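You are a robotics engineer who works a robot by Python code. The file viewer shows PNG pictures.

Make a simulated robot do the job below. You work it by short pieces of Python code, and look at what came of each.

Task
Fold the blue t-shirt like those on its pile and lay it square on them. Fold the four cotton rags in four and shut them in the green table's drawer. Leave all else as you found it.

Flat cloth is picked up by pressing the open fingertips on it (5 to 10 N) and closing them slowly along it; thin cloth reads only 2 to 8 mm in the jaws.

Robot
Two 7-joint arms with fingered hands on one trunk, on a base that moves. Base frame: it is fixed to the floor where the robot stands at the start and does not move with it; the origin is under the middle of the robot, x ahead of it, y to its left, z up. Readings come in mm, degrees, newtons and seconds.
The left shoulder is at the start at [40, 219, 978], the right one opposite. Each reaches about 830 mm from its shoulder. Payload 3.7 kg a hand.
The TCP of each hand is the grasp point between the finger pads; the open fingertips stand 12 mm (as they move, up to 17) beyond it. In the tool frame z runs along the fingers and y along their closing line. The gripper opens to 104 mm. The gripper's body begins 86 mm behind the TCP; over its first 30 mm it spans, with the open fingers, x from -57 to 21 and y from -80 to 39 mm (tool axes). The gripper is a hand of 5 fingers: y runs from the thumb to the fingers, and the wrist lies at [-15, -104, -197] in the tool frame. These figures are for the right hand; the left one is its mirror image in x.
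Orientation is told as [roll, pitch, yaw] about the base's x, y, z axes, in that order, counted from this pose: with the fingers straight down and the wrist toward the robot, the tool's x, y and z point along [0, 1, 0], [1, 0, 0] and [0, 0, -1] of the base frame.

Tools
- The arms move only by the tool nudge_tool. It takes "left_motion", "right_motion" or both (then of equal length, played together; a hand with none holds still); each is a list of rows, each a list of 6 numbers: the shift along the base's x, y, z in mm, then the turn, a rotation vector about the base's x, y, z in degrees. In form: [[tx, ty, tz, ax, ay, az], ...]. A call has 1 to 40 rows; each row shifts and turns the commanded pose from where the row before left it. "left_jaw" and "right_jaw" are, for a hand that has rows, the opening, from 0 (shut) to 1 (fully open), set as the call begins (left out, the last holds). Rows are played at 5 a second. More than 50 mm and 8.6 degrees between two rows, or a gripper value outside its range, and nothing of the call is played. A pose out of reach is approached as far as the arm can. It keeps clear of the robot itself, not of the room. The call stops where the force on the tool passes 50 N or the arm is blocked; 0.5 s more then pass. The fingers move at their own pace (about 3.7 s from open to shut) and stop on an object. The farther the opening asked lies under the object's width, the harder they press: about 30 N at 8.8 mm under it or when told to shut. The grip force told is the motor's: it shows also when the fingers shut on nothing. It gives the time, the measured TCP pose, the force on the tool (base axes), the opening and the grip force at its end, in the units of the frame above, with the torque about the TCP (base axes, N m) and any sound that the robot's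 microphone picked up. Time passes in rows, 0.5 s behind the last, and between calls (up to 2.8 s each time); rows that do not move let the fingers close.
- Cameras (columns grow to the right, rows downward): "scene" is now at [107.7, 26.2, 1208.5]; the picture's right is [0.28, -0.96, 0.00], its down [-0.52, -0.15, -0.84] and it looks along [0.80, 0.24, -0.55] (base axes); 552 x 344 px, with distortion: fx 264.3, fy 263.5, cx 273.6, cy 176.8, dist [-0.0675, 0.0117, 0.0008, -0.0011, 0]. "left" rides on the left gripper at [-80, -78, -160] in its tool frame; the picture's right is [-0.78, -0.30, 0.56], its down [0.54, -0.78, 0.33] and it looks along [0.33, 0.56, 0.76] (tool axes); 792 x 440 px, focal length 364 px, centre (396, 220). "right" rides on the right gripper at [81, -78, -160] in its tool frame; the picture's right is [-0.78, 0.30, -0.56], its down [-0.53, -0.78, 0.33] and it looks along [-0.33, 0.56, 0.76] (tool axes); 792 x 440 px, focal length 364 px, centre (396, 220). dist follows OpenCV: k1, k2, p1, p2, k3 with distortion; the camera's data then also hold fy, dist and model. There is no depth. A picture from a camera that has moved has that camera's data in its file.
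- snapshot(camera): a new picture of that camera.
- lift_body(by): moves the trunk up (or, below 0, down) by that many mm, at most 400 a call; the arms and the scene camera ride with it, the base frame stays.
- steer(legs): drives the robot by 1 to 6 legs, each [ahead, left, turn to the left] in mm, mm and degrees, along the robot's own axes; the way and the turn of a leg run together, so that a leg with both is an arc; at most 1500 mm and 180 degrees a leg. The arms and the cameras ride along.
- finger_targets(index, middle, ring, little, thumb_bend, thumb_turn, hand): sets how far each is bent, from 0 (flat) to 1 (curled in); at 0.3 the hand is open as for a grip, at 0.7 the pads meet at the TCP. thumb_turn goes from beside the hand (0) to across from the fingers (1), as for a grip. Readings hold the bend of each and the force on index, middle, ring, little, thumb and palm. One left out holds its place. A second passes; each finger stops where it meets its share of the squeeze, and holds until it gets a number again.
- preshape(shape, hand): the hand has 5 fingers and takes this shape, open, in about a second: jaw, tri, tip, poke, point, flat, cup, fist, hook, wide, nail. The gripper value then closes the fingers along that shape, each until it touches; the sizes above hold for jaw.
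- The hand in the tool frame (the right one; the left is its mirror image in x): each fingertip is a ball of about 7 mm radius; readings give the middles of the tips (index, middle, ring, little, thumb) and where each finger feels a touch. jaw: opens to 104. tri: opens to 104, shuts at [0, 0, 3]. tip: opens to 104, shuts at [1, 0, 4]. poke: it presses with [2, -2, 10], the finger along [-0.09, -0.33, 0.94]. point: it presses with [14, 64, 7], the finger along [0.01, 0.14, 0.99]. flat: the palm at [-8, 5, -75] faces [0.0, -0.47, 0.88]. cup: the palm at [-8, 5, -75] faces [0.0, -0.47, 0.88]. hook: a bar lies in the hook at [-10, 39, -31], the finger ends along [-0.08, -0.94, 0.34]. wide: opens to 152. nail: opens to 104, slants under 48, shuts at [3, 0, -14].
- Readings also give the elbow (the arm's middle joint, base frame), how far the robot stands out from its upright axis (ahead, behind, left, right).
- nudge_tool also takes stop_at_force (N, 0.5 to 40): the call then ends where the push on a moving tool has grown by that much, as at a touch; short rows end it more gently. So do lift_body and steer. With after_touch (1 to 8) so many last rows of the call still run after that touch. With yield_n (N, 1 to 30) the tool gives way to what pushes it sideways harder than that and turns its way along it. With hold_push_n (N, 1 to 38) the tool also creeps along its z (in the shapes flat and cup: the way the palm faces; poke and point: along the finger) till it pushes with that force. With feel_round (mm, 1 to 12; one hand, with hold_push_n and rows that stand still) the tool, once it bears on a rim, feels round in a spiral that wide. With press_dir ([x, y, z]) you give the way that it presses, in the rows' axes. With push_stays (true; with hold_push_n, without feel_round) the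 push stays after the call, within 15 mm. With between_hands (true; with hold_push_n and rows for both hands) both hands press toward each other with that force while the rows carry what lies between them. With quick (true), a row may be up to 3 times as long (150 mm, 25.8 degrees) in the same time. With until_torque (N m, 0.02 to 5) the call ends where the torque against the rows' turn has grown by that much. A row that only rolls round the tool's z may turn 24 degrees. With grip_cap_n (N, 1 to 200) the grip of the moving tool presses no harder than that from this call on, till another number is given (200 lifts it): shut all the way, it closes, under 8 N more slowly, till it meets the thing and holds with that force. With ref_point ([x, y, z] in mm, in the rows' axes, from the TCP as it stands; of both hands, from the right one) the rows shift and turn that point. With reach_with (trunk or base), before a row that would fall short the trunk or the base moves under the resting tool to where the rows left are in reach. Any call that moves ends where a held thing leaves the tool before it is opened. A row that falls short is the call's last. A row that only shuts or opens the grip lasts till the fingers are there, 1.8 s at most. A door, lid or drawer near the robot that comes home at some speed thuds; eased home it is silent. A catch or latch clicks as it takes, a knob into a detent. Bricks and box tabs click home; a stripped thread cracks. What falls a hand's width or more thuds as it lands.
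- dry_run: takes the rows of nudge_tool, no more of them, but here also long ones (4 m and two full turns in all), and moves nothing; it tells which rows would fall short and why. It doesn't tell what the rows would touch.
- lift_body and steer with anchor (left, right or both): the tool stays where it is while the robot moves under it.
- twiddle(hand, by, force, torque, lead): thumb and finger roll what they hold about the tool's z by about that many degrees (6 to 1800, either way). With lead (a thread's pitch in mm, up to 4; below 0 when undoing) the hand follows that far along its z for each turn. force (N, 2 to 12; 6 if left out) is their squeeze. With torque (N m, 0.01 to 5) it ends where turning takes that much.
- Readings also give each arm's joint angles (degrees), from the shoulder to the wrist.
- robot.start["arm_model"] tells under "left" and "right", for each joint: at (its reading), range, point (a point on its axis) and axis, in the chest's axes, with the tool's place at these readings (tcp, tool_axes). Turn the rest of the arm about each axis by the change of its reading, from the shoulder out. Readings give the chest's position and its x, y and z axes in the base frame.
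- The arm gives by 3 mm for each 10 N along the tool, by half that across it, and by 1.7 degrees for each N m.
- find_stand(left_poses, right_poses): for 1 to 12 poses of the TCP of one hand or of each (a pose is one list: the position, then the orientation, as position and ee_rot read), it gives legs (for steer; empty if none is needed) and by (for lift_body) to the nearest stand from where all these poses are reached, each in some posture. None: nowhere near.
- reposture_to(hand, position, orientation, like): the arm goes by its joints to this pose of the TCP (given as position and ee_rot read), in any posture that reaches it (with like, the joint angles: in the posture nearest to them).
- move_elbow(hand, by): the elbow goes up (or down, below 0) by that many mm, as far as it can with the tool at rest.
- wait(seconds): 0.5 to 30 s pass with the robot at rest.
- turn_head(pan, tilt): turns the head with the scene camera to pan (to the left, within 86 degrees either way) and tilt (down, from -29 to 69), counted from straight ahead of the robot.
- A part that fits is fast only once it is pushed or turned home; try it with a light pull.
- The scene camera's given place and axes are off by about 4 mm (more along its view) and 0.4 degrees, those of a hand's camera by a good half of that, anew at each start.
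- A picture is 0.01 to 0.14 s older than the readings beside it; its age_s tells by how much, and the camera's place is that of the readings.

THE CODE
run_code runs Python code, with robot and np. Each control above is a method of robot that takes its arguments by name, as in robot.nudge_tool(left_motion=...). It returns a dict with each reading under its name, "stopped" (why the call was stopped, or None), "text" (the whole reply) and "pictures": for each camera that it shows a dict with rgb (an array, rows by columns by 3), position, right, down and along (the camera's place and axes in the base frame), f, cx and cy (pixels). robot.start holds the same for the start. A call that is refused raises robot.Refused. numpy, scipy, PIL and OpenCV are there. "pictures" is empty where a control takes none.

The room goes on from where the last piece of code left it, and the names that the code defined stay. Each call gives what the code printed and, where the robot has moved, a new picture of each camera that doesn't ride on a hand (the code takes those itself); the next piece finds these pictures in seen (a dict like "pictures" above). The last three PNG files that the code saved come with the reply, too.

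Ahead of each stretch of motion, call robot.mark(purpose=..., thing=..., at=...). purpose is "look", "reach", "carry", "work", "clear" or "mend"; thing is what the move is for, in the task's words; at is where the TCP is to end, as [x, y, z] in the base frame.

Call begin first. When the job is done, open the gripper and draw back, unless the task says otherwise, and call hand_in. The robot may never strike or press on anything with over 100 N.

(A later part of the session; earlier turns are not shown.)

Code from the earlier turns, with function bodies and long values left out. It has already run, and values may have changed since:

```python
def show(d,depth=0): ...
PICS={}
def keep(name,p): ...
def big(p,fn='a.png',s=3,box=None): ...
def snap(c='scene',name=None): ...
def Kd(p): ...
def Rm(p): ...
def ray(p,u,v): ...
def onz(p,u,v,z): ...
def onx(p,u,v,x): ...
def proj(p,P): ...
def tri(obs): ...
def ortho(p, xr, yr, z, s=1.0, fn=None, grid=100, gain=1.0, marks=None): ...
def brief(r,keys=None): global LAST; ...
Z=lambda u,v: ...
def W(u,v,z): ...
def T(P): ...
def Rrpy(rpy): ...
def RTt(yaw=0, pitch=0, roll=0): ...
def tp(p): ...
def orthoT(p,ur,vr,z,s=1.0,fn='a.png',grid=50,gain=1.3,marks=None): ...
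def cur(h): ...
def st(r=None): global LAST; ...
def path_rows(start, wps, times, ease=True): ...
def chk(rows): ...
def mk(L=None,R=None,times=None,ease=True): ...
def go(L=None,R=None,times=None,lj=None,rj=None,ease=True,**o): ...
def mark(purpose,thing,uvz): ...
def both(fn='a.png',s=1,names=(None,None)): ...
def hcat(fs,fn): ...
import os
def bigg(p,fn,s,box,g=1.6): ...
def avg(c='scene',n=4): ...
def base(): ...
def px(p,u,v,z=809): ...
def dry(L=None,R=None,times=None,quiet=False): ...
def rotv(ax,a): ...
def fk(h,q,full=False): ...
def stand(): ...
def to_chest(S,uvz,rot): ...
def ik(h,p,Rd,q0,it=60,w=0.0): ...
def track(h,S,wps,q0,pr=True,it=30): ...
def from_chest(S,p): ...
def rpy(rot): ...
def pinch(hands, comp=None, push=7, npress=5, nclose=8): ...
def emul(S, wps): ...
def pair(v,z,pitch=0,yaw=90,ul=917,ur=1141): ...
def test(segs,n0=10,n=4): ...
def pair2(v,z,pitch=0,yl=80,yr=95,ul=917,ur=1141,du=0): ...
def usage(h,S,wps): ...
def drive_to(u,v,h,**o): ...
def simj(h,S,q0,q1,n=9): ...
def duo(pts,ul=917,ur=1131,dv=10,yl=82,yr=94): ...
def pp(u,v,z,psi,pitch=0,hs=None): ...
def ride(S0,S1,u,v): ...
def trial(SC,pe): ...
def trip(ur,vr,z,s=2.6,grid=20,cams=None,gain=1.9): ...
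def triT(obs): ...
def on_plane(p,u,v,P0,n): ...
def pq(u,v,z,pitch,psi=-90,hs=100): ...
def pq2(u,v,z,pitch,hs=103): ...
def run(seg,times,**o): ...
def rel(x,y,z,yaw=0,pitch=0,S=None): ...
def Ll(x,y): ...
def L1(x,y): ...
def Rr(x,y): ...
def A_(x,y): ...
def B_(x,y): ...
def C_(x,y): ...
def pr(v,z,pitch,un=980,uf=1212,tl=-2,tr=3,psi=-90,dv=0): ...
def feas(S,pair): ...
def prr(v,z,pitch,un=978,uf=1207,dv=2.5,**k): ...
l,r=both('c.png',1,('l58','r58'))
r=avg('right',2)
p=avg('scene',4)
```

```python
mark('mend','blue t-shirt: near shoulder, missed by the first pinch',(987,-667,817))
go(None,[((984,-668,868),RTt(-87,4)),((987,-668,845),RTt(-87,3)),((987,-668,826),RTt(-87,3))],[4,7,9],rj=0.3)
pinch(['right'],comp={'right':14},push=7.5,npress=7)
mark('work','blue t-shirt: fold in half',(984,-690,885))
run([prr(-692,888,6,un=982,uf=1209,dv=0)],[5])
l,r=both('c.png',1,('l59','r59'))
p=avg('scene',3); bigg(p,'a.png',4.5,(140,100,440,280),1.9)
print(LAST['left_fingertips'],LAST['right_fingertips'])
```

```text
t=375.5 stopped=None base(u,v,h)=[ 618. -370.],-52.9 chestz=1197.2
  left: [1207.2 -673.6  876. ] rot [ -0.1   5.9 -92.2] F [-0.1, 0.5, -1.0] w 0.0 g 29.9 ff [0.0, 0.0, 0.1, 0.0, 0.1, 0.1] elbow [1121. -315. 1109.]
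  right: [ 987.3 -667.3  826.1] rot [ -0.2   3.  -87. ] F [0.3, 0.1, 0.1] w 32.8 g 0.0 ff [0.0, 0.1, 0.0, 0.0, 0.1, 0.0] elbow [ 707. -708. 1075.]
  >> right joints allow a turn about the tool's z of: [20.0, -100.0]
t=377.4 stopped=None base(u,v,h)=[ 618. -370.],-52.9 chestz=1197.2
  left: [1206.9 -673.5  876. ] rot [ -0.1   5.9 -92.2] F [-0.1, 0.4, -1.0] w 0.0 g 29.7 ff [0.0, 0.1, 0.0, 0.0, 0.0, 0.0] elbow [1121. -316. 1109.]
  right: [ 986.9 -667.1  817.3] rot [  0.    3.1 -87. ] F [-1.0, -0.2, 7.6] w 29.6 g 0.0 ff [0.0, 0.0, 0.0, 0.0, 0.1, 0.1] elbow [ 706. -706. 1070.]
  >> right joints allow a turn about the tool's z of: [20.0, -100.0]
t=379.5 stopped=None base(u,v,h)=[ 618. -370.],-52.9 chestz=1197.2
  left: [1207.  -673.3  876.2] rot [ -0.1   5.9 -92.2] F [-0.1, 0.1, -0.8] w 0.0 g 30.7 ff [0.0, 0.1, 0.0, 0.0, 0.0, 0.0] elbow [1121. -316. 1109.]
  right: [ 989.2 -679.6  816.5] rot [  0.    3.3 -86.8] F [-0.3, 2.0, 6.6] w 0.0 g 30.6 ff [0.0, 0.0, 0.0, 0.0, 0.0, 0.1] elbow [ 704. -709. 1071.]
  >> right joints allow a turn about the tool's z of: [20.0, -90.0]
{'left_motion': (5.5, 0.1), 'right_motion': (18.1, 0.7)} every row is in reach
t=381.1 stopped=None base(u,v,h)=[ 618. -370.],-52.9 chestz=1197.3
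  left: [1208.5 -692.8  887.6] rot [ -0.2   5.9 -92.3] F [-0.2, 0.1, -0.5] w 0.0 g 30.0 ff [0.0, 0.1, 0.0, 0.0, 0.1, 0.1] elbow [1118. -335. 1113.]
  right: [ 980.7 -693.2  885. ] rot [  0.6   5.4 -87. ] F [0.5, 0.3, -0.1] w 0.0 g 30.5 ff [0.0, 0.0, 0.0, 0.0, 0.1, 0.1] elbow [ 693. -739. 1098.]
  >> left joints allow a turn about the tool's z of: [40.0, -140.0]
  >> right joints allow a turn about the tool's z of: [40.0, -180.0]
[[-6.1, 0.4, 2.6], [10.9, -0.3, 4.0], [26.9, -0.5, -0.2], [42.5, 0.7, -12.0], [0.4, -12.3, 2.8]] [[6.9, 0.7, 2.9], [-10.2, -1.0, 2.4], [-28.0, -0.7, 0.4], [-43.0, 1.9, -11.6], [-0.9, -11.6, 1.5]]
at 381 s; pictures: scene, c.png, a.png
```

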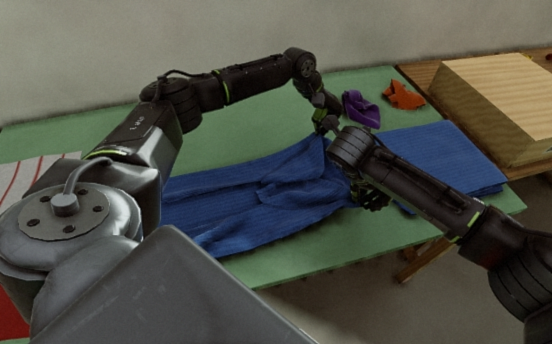

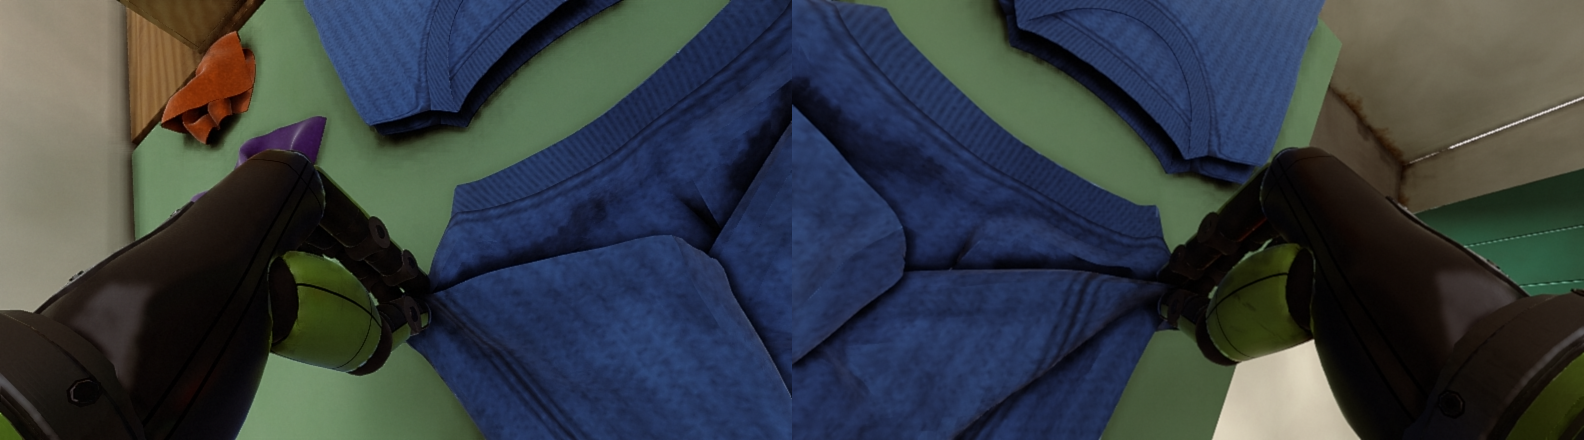

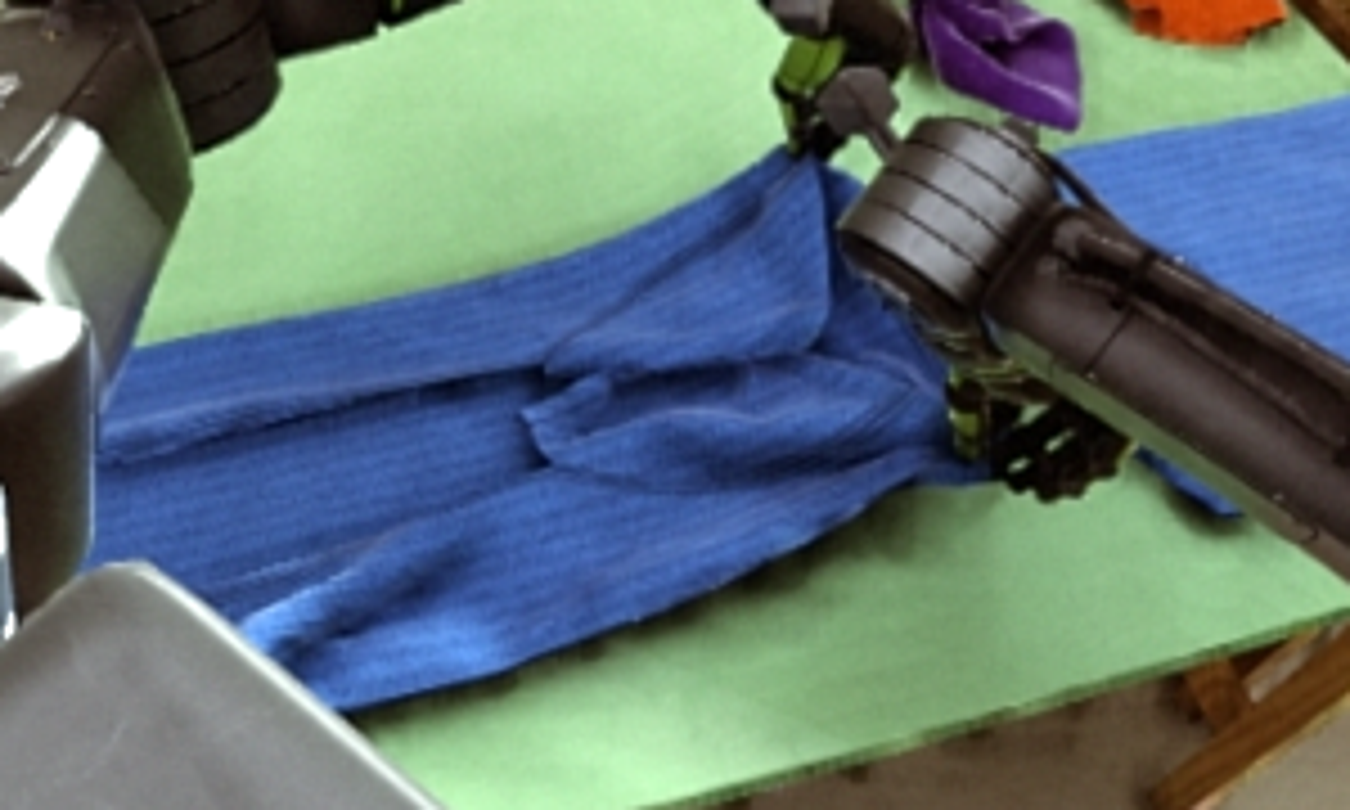

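```python
def ps(v,z,pitch,uc=1090,hs=115.5,**k): return pr(v,z,pitch,un=uc-hs,uf=uc+hs,**k)
mark('work','blue t-shirt: fold in half',(965,-775,1030))
run([ps(-740,950,8,1086),ps(-775,1030,4,1078)],[4,9])
p=avg('scene',4); PICS['s30']=p
orthoT(p,(880,1320),(-800,-100),812,1.8,'a.png',grid=50,gain=1.8)
l,r=both('c.png',1,('l60','r60'))
```

```text
{'left_motion': (20.6, 0.8), 'right_motion': (21.3, 0.8)} every row is in reach
t=384.3 stopped=None base(u,v,h)=[ 618. -370.],-52.9 chestz=1193.0
  left: [1192.1 -775.3 1030.8] rot [ -0.3   4.  -91.7] F [-0.5, 0.2, -0.4] w 0.0 g 29.8 ff [0.0, 0.1, 0.0, 0.1, 0.0, 0.1] elbow [1103. -415. 1180.]
  right: [ 961.8 -775.2 1030.8] rot [  0.1   4.5 -87.2] F [0.3, 0.2, -0.4] w 0.0 g 30.1 ff [0.1, 0.0, 0.0, 0.1, 0.0, 0.1] elbow [ 664. -787. 1219.]
  >> left joints allow a turn about the tool's z of: [20.0, -110.0]
  >> right joints allow a turn about the tool's z of: [60.0, -170.0]
at 385 s; pictures: scene, a.png, c.png
```

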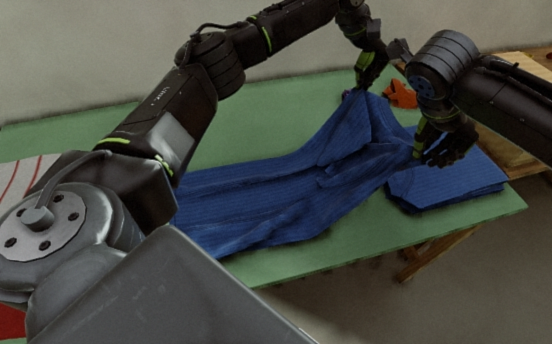

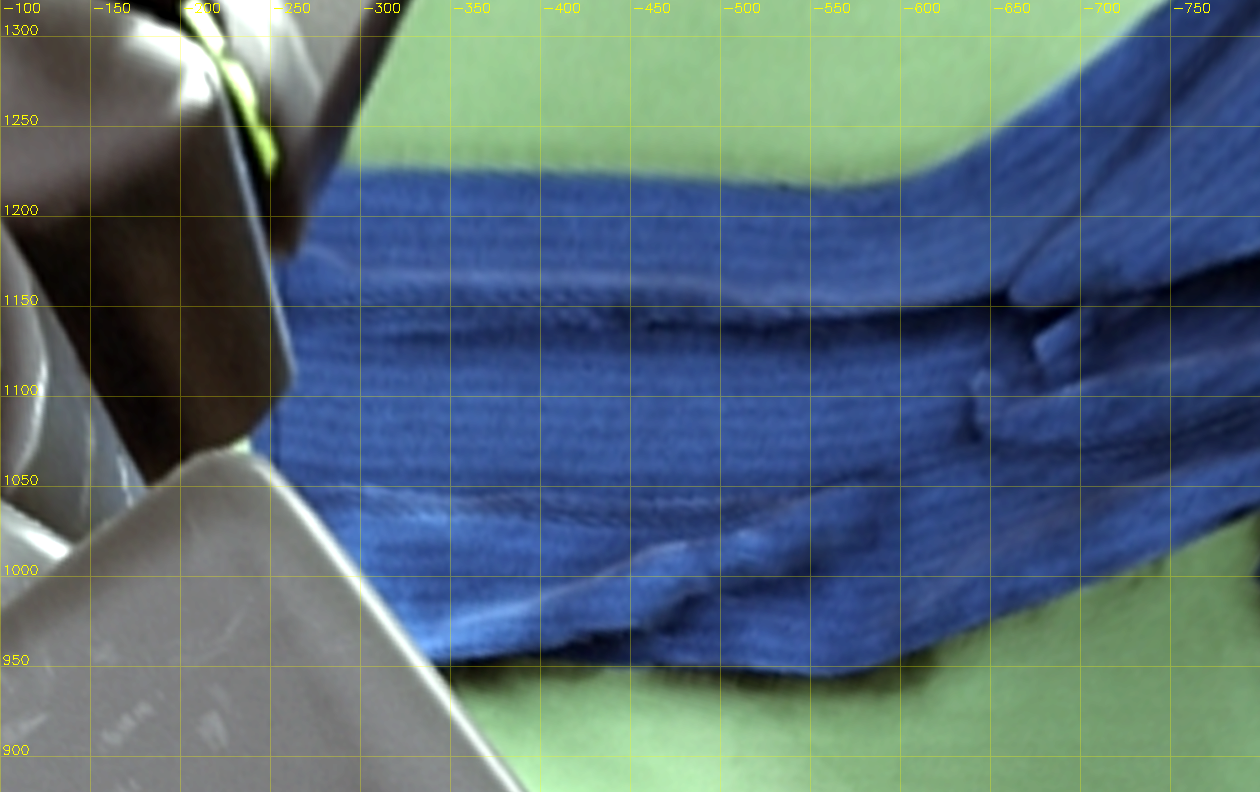

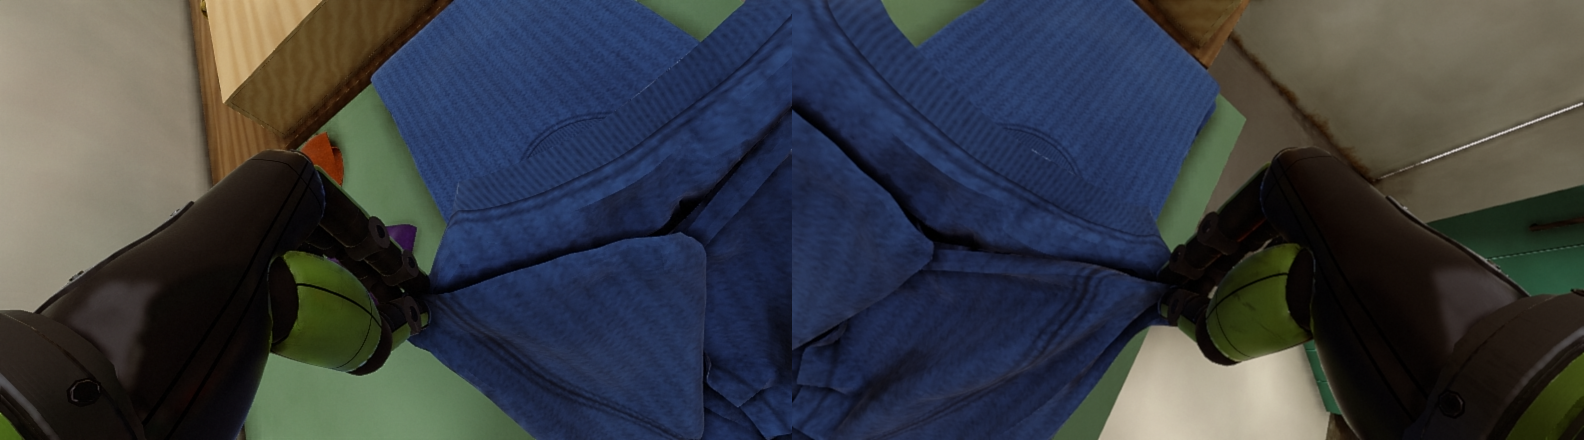

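```python
mark('work','blue t-shirt: fold in half',(970,-252,850))
run([ps(-735,980,0,1092)],[4])
drive_to(600,22,-52)
p=avg('scene',4); PICS['s31']=p
orthoT(p,(880,1320),(-700,0),812,1.8,'a.png',grid=50,gain=1.8)
l,r=both('c.png',1,('l61','r61'))
```

```text
{'left_motion': (19.8, 1.2), 'right_motion': (19.7, 1.3)} every row is in reach
t=385.8 stopped=None base(u,v,h)=[ 618. -370.],-52.9 chestz=1196.8
  left: [1208.2 -734.2  978.9] rot [ -0.1   0.  -92.2] F [-0.3, -0.3, -0.2] w 0.0 g 29.9 ff [0.1, 0.0, 0.0, 0.0, 0.0, 0.0] elbow [1121. -356. 1146.]
  right: [ 977.1 -734.1  979.3] rot [ -0.   -0.1 -87.3] F [0.4, -0.1, -0.1] w 0.0 g 29.7 ff [0.0, 0.0, 0.1, 0.0, 0.1, 0.0] elbow [ 692. -763. 1194.]
  >> left joints allow a turn about the tool's z of: [30.0, -130.0]
  >> right joints allow a turn about the tool's z of: [50.0, -180.0]
leg [-322.1  224.7    0.9]
t=388.9 stopped=None base(u,v,h)=[603.  15.],-51.9 chestz=1196.8
  left: [1201.5 -338.6  979.3] rot [ -0.2   0.1 -91.5] F [-0.2, -0.1, -0.3] w 0.0 g 29.7 ff [0.1, 0.0, 0.0, 0.1, 0.1, 0.1] elbow [1110.   38. 1146.]
  right: [ 970.8 -341.7  979.9] rot [  0.1  -0.2 -86.5] F [0.6, -0.1, -0.2] w 0.0 g 29.2 ff [0.0, 0.1, 0.1, 0.0, 0.1, 0.0] elbow [ 687. -374. 1194.]
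at 389 s; pictures: scene, a.png, c.png
```

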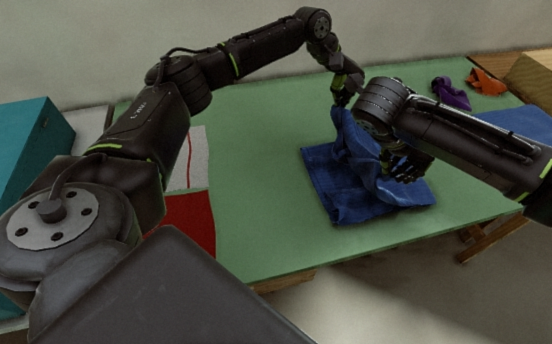

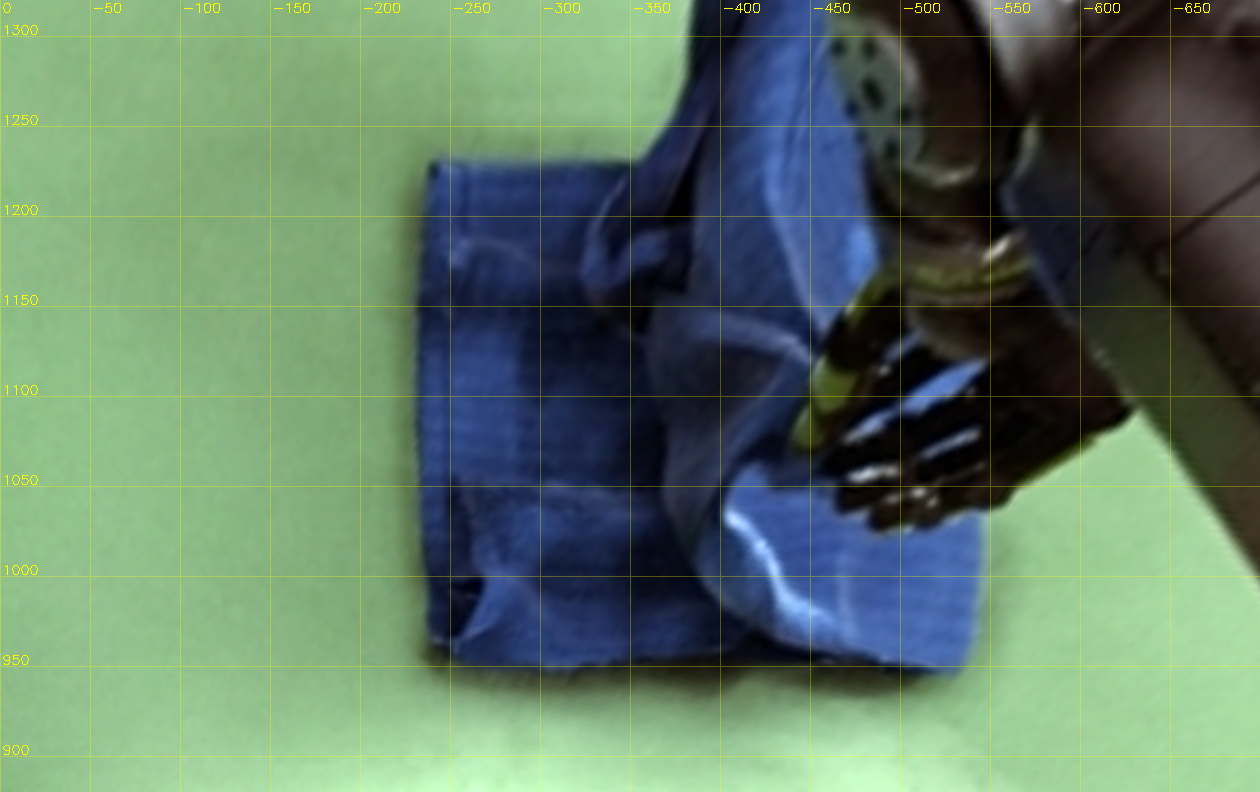

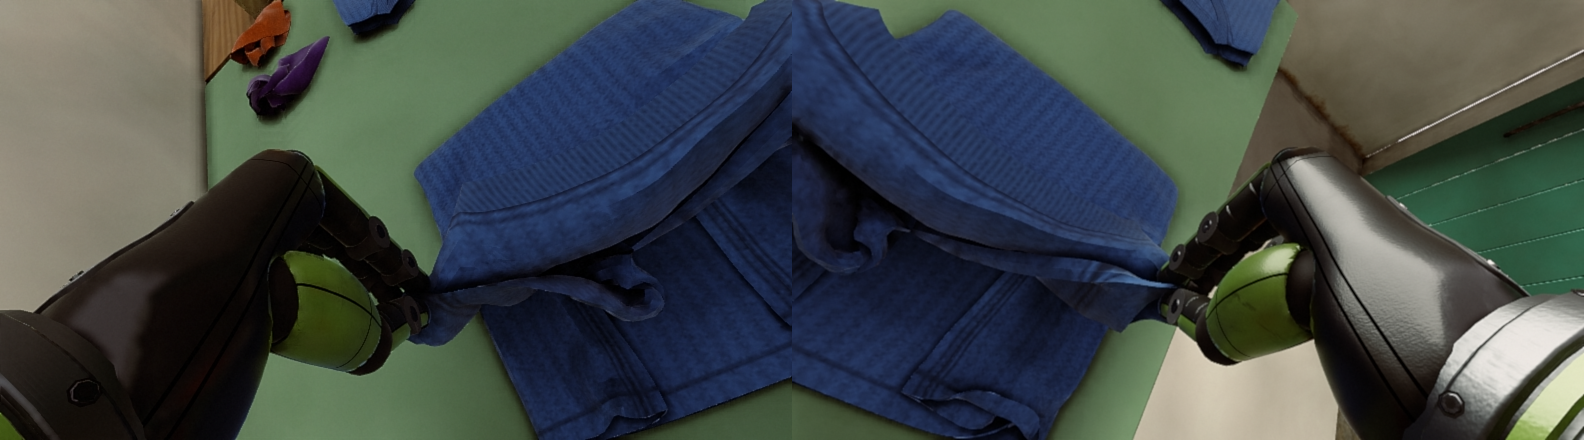

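```python
l=PICS['l61']; r=PICS['r61']
trip((920,1260),(-600,-200),820,s=2,grid=20,cams=(l,r),gain=2.4)
print(triT([(l,414,172),(r,947-792,10)]), triT([(l,640,0),(r,1176-792,183)]))
```

```text
(array([1192., -476.,  885.]), [array([2. , 2.2]), array([ 1.8, -3.2])]) (array([ 965., -499.,  862.]), [array([0.2, 0.3]), array([ 0.2, -0.2])])
at 389 s; pictures: a.png
```

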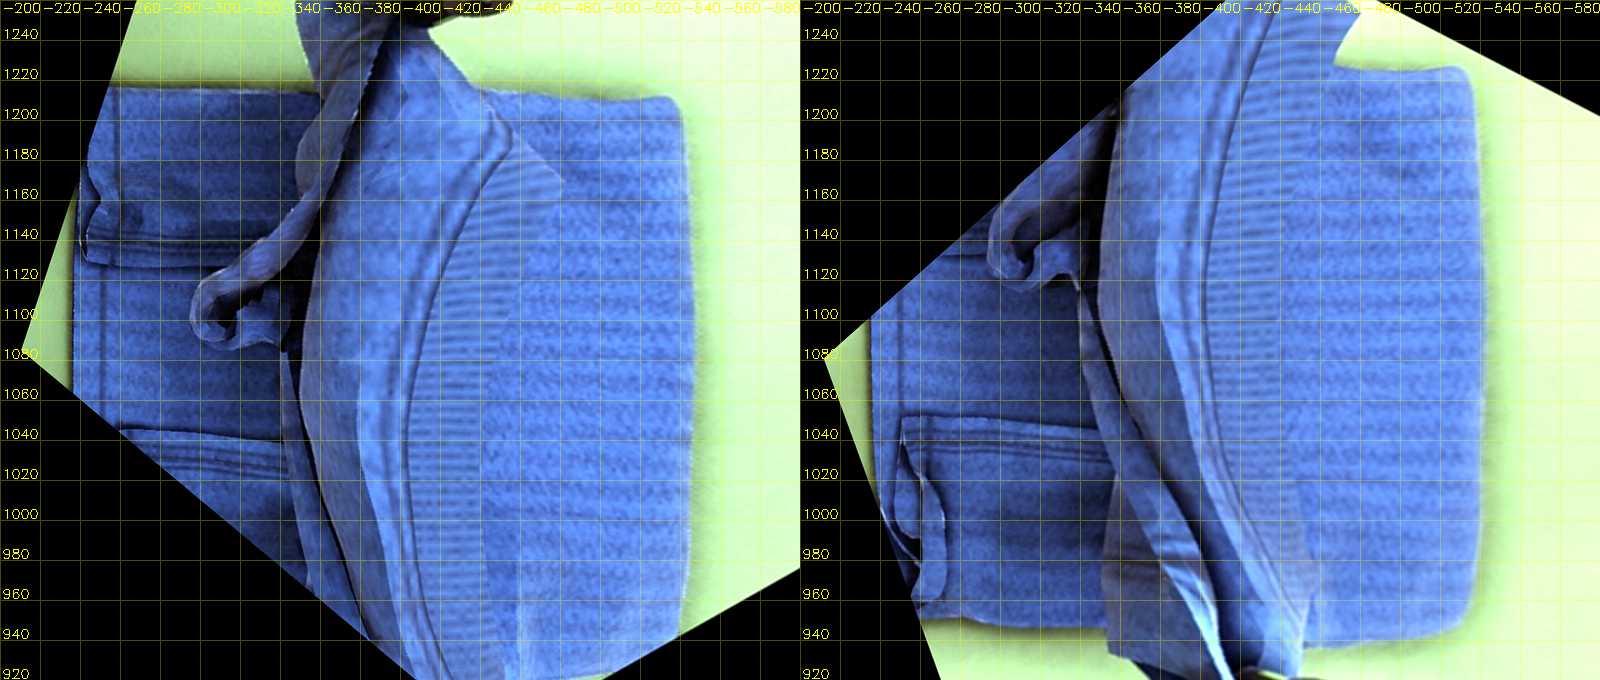

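```python
seg=[ps(-295,938,-4,1086),ps(-258,885,-7,1086),ps(-240,848,-9,1086)]
d=dry([s[0] for s in seg],[s[1] for s in seg],[4,8,12])
if 'every row is in reach' in d['text']:
    run(seg,[4,8,12])
    l=avg('left',2); r=avg('right',2); p=avg('scene',4); PICS['s32']=p; PICS['l62']=l; PICS['r62']=r
    trip((920,1260),(-600,-180),830,s=1.9,grid=20,cams=(l,r),gain=2.4)
    orthoT(p,(880,1320),(-700,0),825,1.8,'b.png',grid=50,gain=1.8)
    both('c.png',1)
```

```text
{'left_motion': (17.4, 1.0), 'right_motion': (17.4, 1.0)} every row is in reach
{'left_motion': (17.4, 1.0), 'right_motion': (17.4, 1.0)} every row is in reach
t=391.8 stopped=None base(u,v,h)=[603.  15.],-51.9 chestz=1197.1
  left: [1201.8 -239.4  848.1] rot [  0.6  -8.8 -92. ] F [0.0, -0.5, -0.1] w 0.0 g 30.2 ff [0.0, 0.0, 0.0, 0.1, 0.0, 0.1] elbow [1101.  158. 1088.]
  right: [ 969.8 -239.7  847.4] rot [ -0.3  -8.9 -87. ] F [0.3, -0.2, 0.2] w 0.0 g 29.5 ff [0.0, 0.1, 0.1, 0.0, 0.0, 0.0] elbow [ 716. -286. 1067.]
  >> left joints allow a turn about the tool's z of: [70.0, -10.0]
  >> right joints allow a turn about the tool's z of: [0.0, -120.0]
at 392 s; pictures: scene, a.png, b.png, c.png
```

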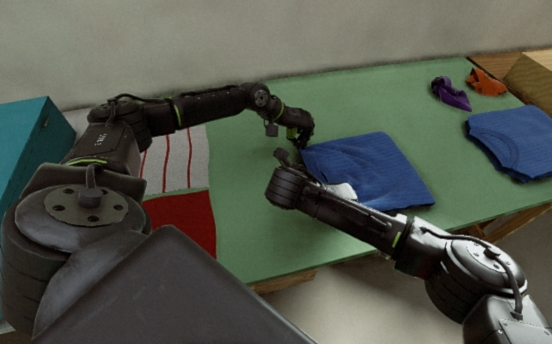

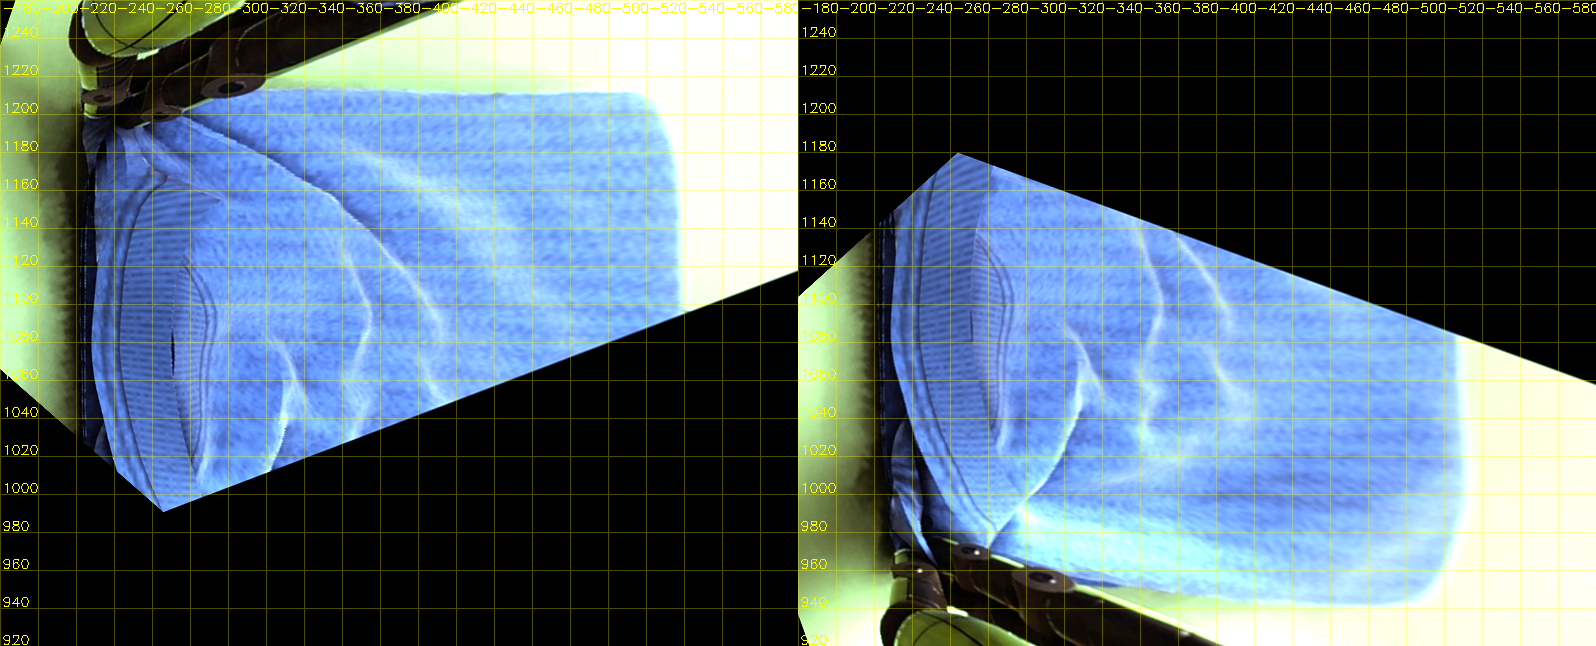

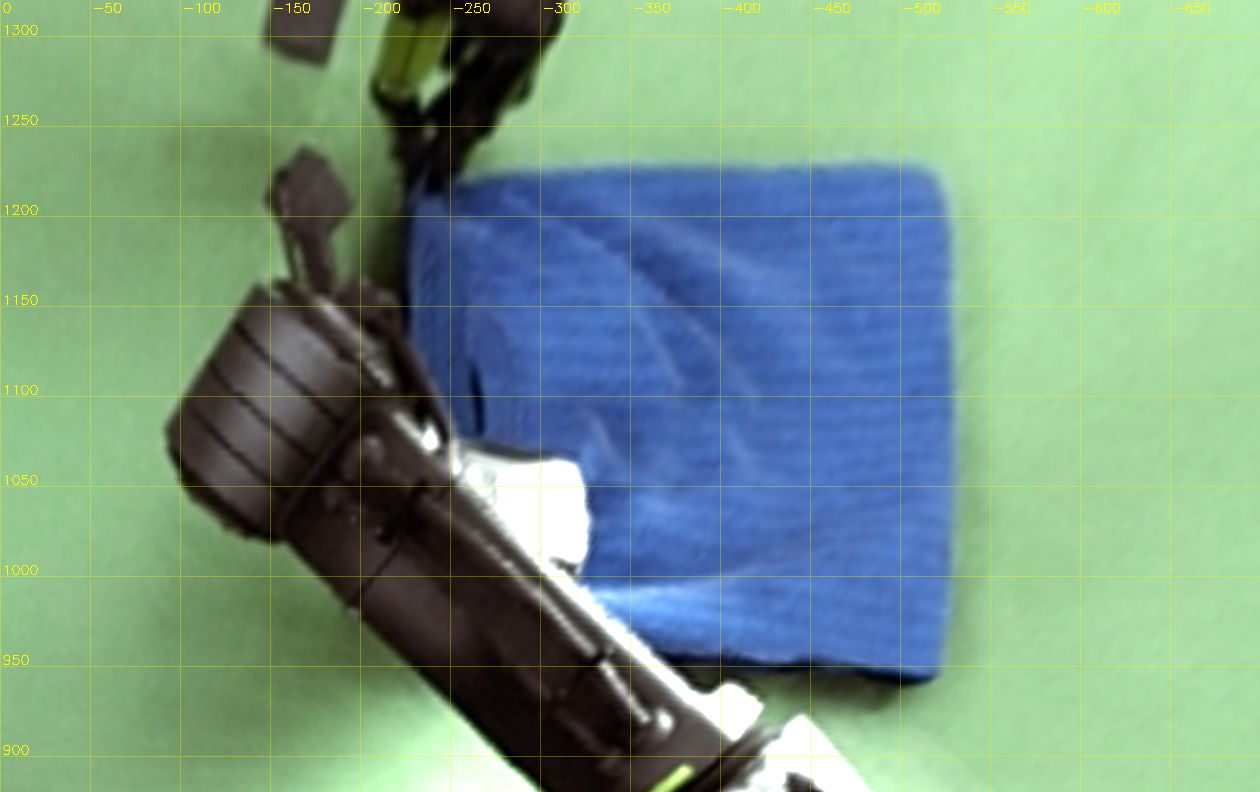

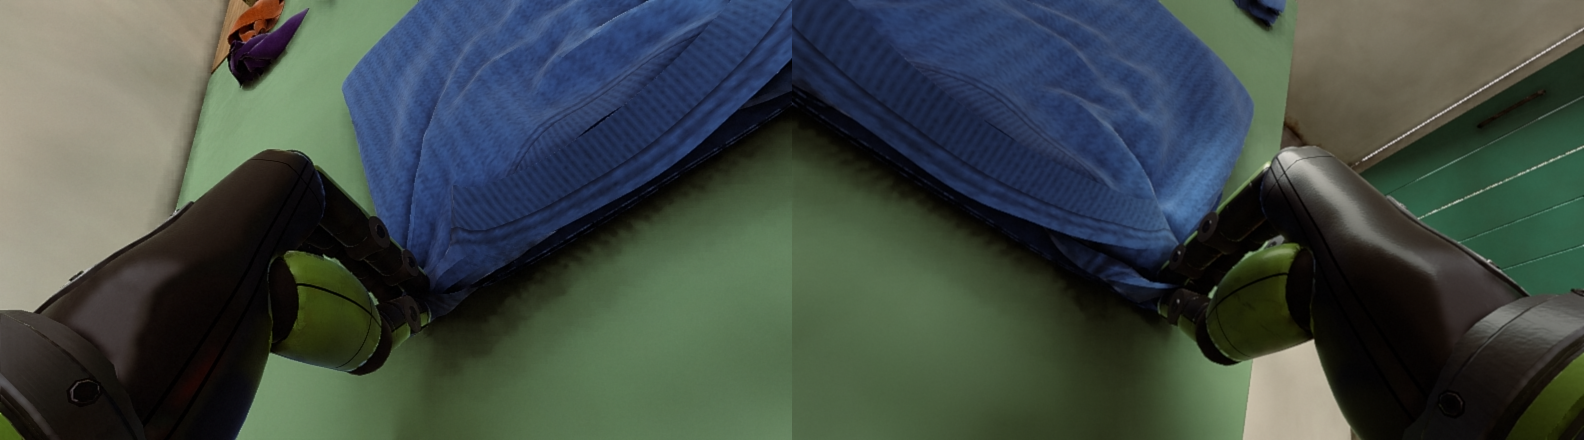

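```python
run([ps(-219,846,-4,1086)],[3])
mark('clear','blue t-shirt: shoulders',(970,-235,915))
seg=[ps(-219,847,-4,1086),ps(-222,885,-3,1086),ps(-250,925,0,1080)]
run(seg,[5,8,11],lj=0.34,rj=0.34)
mark('reach','blue t-shirt: fold end',(970,-510,925))
drive_to(612,-240,-52)
l=avg('left',2); r=avg('right',2); p=avg('scene',4); PICS['s33']=p; PICS['l63']=l; PICS['r63']=r
trip((920,1260),(-580,-380),828,s=3,grid=20,cams=(l,r),gain=2.2)
orthoT(p,(880,1320),(-700,0),825,1.8,'b.png',grid=50,gain=1.8)
both('c.png',1)
```

```text
{'left_motion': (8.3, 2.0), 'right_motion': (8.4, 2.0)} every row is in reach
t=393.4 stopped=None base(u,v,h)=[603.  15.],-51.9 chestz=1197.1
  left: [1201.2 -219.9  846.1] rot [ -0.1  -4.2 -91.9] F [-0.3, -0.3, -0.4] w 0.0 g 30.5 ff [0.1, 0.0, 0.0, 0.1, 0.1, 0.0] elbow [1104.  163. 1095.]
  right: [ 971.  -219.7  846.6] rot [ -0.3  -4.  -87. ] F [0.5, -0.6, 0.3] w 0.0 g 29.9 ff [0.0, 0.0, 0.0, 0.0, 0.0, 0.0] elbow [ 716. -282. 1064.]
  >> left joints allow a turn about the tool's z of: [70.0, -200.0]
  >> right joints allow a turn about the tool's z of: [0.0, -120.0]
{'left_motion': (18.9, 1.0), 'right_motion': (18.9, 1.0)} every row is in reach
t=396.2 stopped=None base(u,v,h)=[603.  15.],-51.9 chestz=1198.0
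  left: [1196.8 -249.8  925. ] rot [  0.3  -0.2 -91.9] F [0.2, 0.2, -0.6] w 35.2 g 0.1 ff [0.0, 0.0, 0.0, 0.1, 0.1, 0.1] elbow [1115.  133. 1125.]
  right: [ 964.8 -248.9  925.2] rot [ -0.1  -0.1 -86.8] F [0.2, 0.0, 0.2] w 35.2 g 0.1 ff [0.0, 0.0, 0.0, 0.0, 0.1, 0.1] elbow [ 712. -330. 1124.]
  >> left joints allow a turn about the tool's z of: [70.0, -180.0]
  >> right joints allow a turn about the tool's z of: [30.0, -210.0]
leg [ 2.060e+02 -1.503e+02 -1.000e-01]
t=398.7 stopped=None base(u,v,h)=[ 616. -242.],-52.1 chestz=1197.7
  left: [1202.6 -504.7  924.7] rot [  0.2   0.1 -91.8] F [0.0, -0.4, -0.1] w 35.2 g 0.0 ff [0.0, 0.0, 0.1, 0.0, 0.0, 0.0] elbow [1120. -122. 1125.]
  right: [ 970.4 -505.5  924.8] rot [ -0.1   0.  -86.7] F [0.1, -0.1, 0.0] w 35.2 g 0.1 ff [0.0, 0.1, 0.0, 0.1, 0.0, 0.0] elbow [ 718. -586. 1124.]
at 399 s; pictures: scene, a.png, b.png, c.png
```

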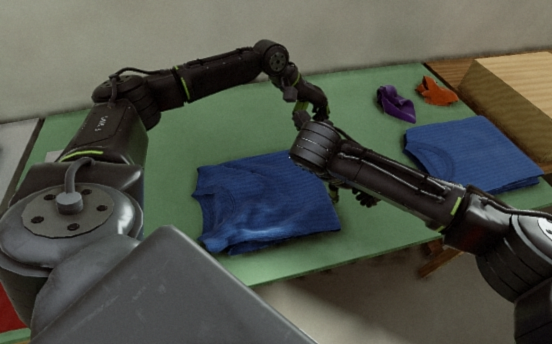

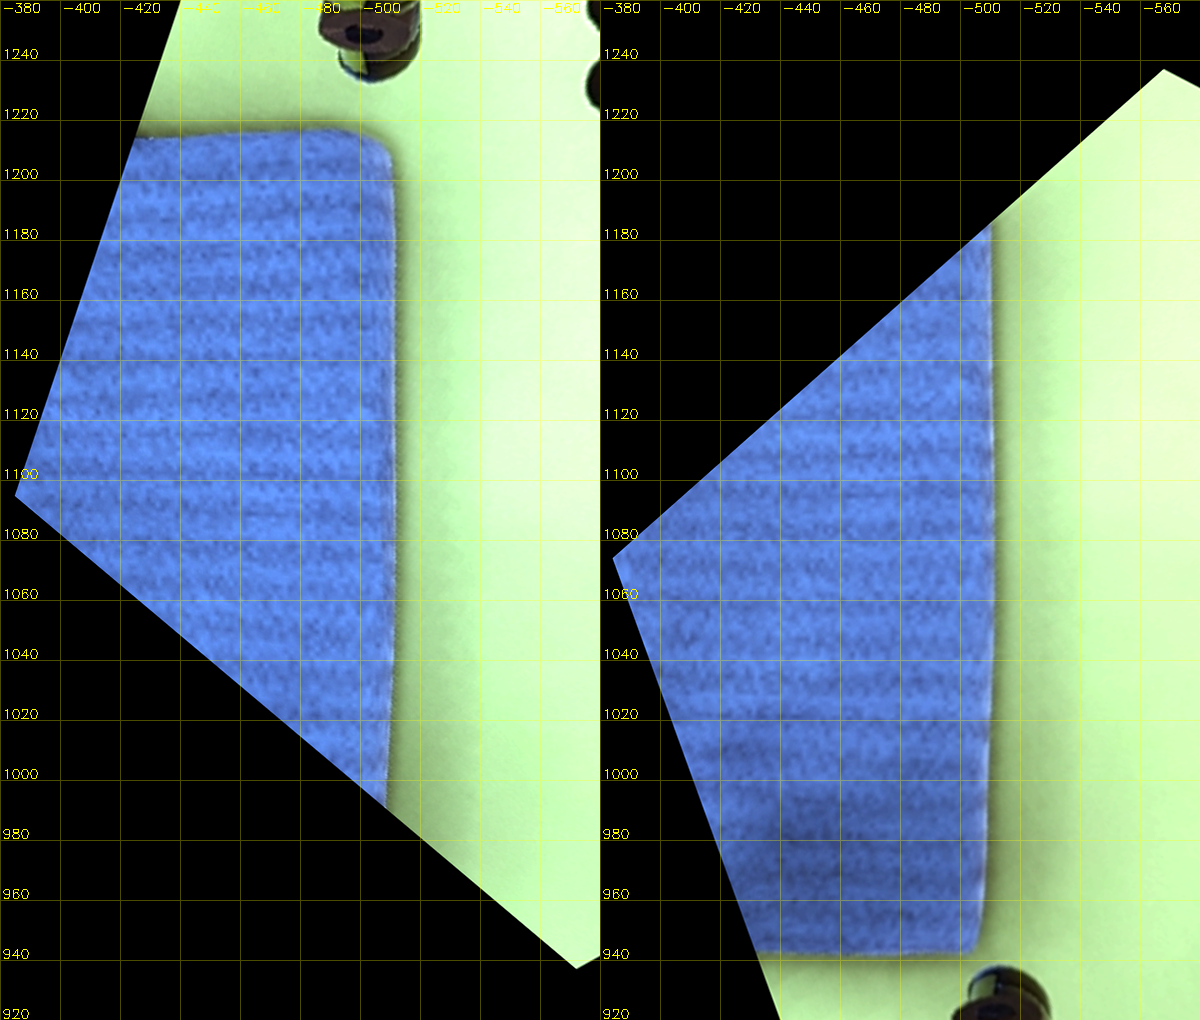

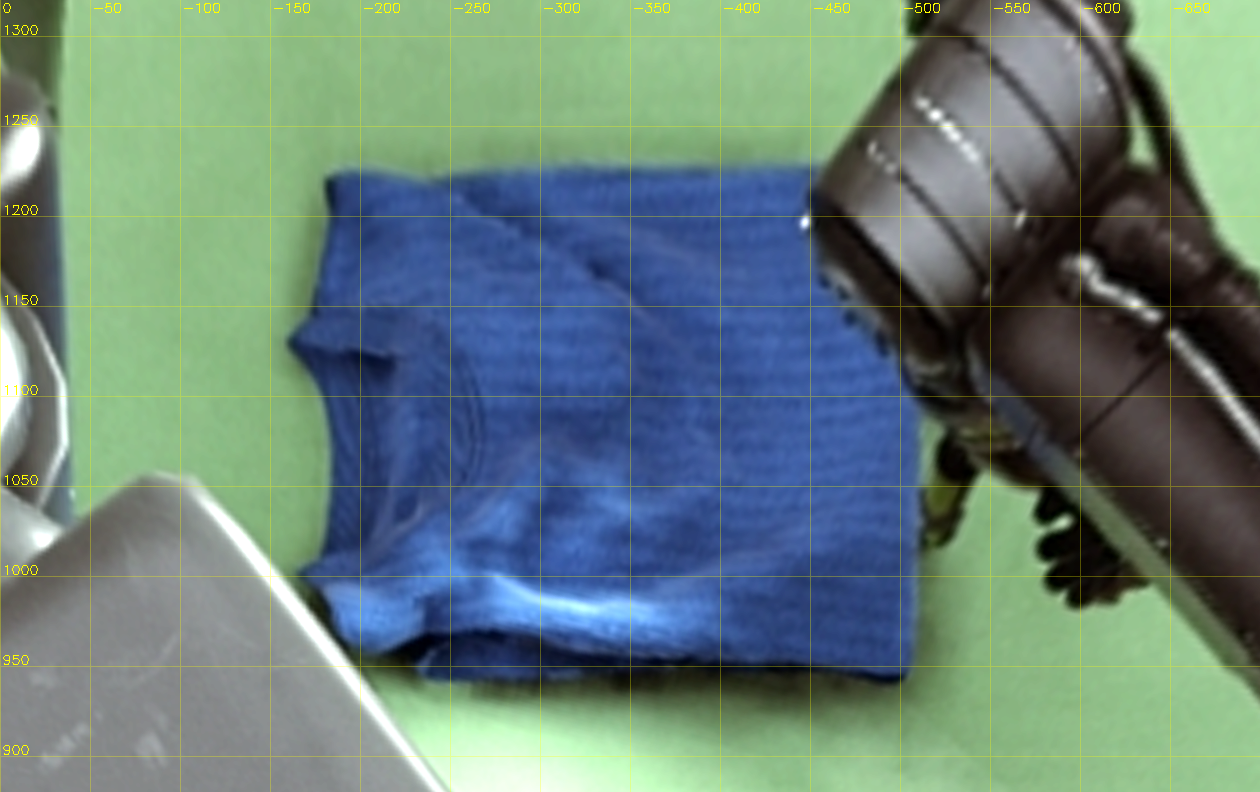

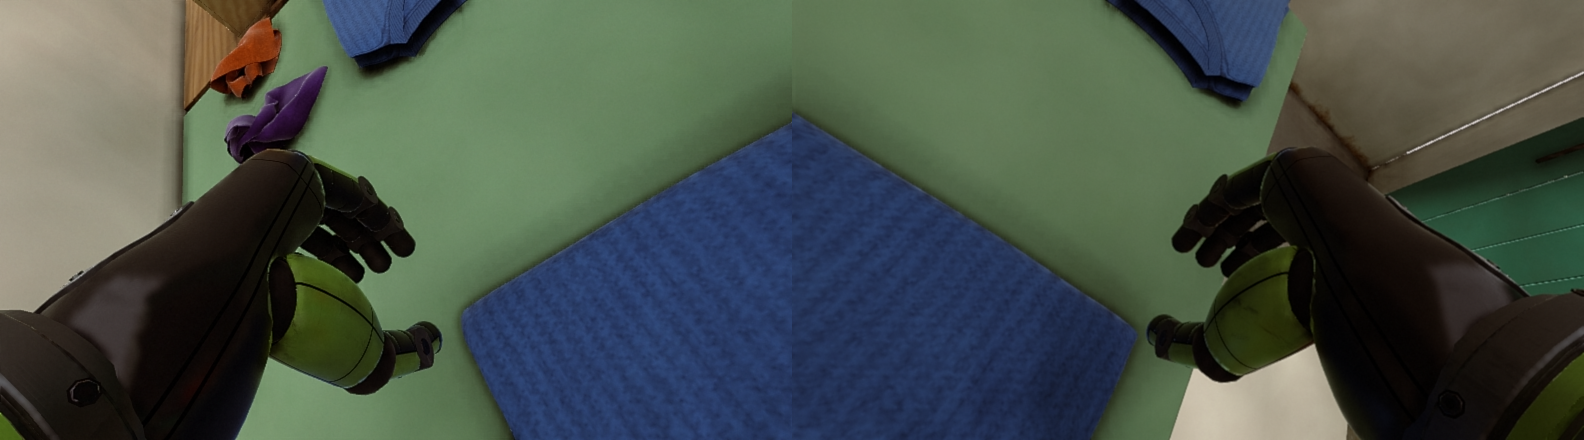

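```python
def pt(v,z,pitch,uc=1079,hs=111,dv=0): return pr(v,z,pitch,un=uc-hs,uf=uc+hs,dv=dv)
mark('reach','blue t-shirt: fold end',(968,-501,822))
run([pt(-502,865,6,dv=1.5),pt(-502,828,8,dv=1.5)],[4,8],lj=0.33,rj=0.33)
pinch(['left','right'],comp={'left':-14,'right':-14},push=8,npress=7)
mark('carry','blue t-shirt: to its pile',(968,-500,885))
run([pt(-500,885,8)],[5])
l,r=both('c.png',1,('l64','r64'))
p=avg('scene',3); bigg(p,'a.png',4.5,(140,100,440,280),1.9)
print(LAST['left_fingertips'],LAST['right_fingertips'])
```

```text
{'left_motion': (17.8, 1.5), 'right_motion': (17.3, 1.5)} every row is in reach
t=400.7 stopped=None base(u,v,h)=[ 616. -242.],-52.1 chestz=1196.8
  left: [1190.1 -503.2  828.4] rot [ -0.4   7.8 -91.8] F [0.0, 0.0, 0.0] w 34.0 g 0.0 ff [0.0, 0.0, 0.0, 0.0, 0.1, 0.0] elbow [1110. -153. 1091.]
  right: [ 967.8 -500.8  828.5] rot [  0.2   7.8 -87.1] F [0.3, 0.3, 0.5] w 34.4 g 0.0 ff [0.1, 0.0, 0.0, 0.0, 0.0, 0.0] elbow [ 701. -584. 1076.]
  >> left joints allow a turn about the tool's z of: [50.0, -150.0]
  >> right joints allow a turn about the tool's z of: [30.0, -100.0]
t=402.6 stopped=None base(u,v,h)=[ 616. -242.],-52.1 chestz=1197.3
  left: [1189.3 -503.2  818.2] rot [ -0.4   7.6 -91.8] F [-1.0, -0.4, 9.0] w 35.2 g 0.0 ff [3.0, 0.4, 0.0, 0.0, 0.0, 0.0] elbow [1107. -156. 1086.]
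  right: [ 967.9 -498.9  818.6] rot [  0.4   7.8 -87.1] F [0.4, -0.1, 6.9] w 34.4 g 0.0 ff [2.2, 0.0, 0.0, 0.0, 0.0, 0.1] elbow [ 701. -580. 1070.]
  >> left joints allow a turn about the tool's z of: [50.0, -150.0]
  >> right joints allow a turn about the tool's z of: [30.0, -100.0]
t=404.7 stopped=None base(u,v,h)=[ 616. -242.],-52.1 chestz=1197.1
  left: [1190.3 -489.1  819.5] rot [ -0.3   7.9 -91.8] F [-0.7, -1.8, 7.3] w 0.0 g 29.9 ff [0.0, 0.1, 0.0, 0.0, 0.0, 0.0] elbow [1110. -142. 1088.]
  right: [ 968.6 -485.   819.5] rot [  0.5   8.1 -87. ] F [1.7, -0.7, 6.9] w 0.0 g 29.6 ff [0.0, 0.0, 0.0, 0.0, 0.0, 0.0] elbow [ 705. -573. 1068.]
  >> left joints allow a turn about the tool's z of: [50.0, -150.0]
  >> right joints allow a turn about the tool's z of: [20.0, -100.0]
{'left_motion': (16.5, 0.1), 'right_motion': (16.7, 0.0)} every row is in reach
t=406.5 stopped=None base(u,v,h)=[ 616. -242.],-52.1 chestz=1198.5
  left: [1190.  -498.2  880.8] rot [ -0.4   8.  -92.4] F [-0.3, 0.1, -0.6] w 0.0 g 30.0 ff [0.1, 0.1, 0.0, 0.0, 0.0, 0.0] elbow [1117. -143. 1110.]
  right: [ 966.7 -499.8  881.7] rot [  0.4   7.9 -87. ] F [0.9, 0.3, -0.2] w 0.0 g 30.2 ff [0.0, 0.1, 0.1, 0.0, 0.1, 0.0] elbow [ 703. -594. 1098.]
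  >> left joints allow a turn about the tool's z of: [60.0, -170.0]
  >> right joints allow a turn about the tool's z of: [40.0, -200.0]
[[-5.8, 4.5, 4.4], [14.0, 4.8, 4.9], [27.7, -0.5, 0.6], [41.9, 0.4, -11.7], [0.0, -12.2, 3.1]] [[6.8, 3.4, 5.3], [-11.1, 3.5, 4.8], [-28.6, -0.4, 0.7], [-42.4, 0.9, -12.5], [-0.1, -11.8, 2.4]]
at 407 s; pictures: scene, c.png, a.png
```

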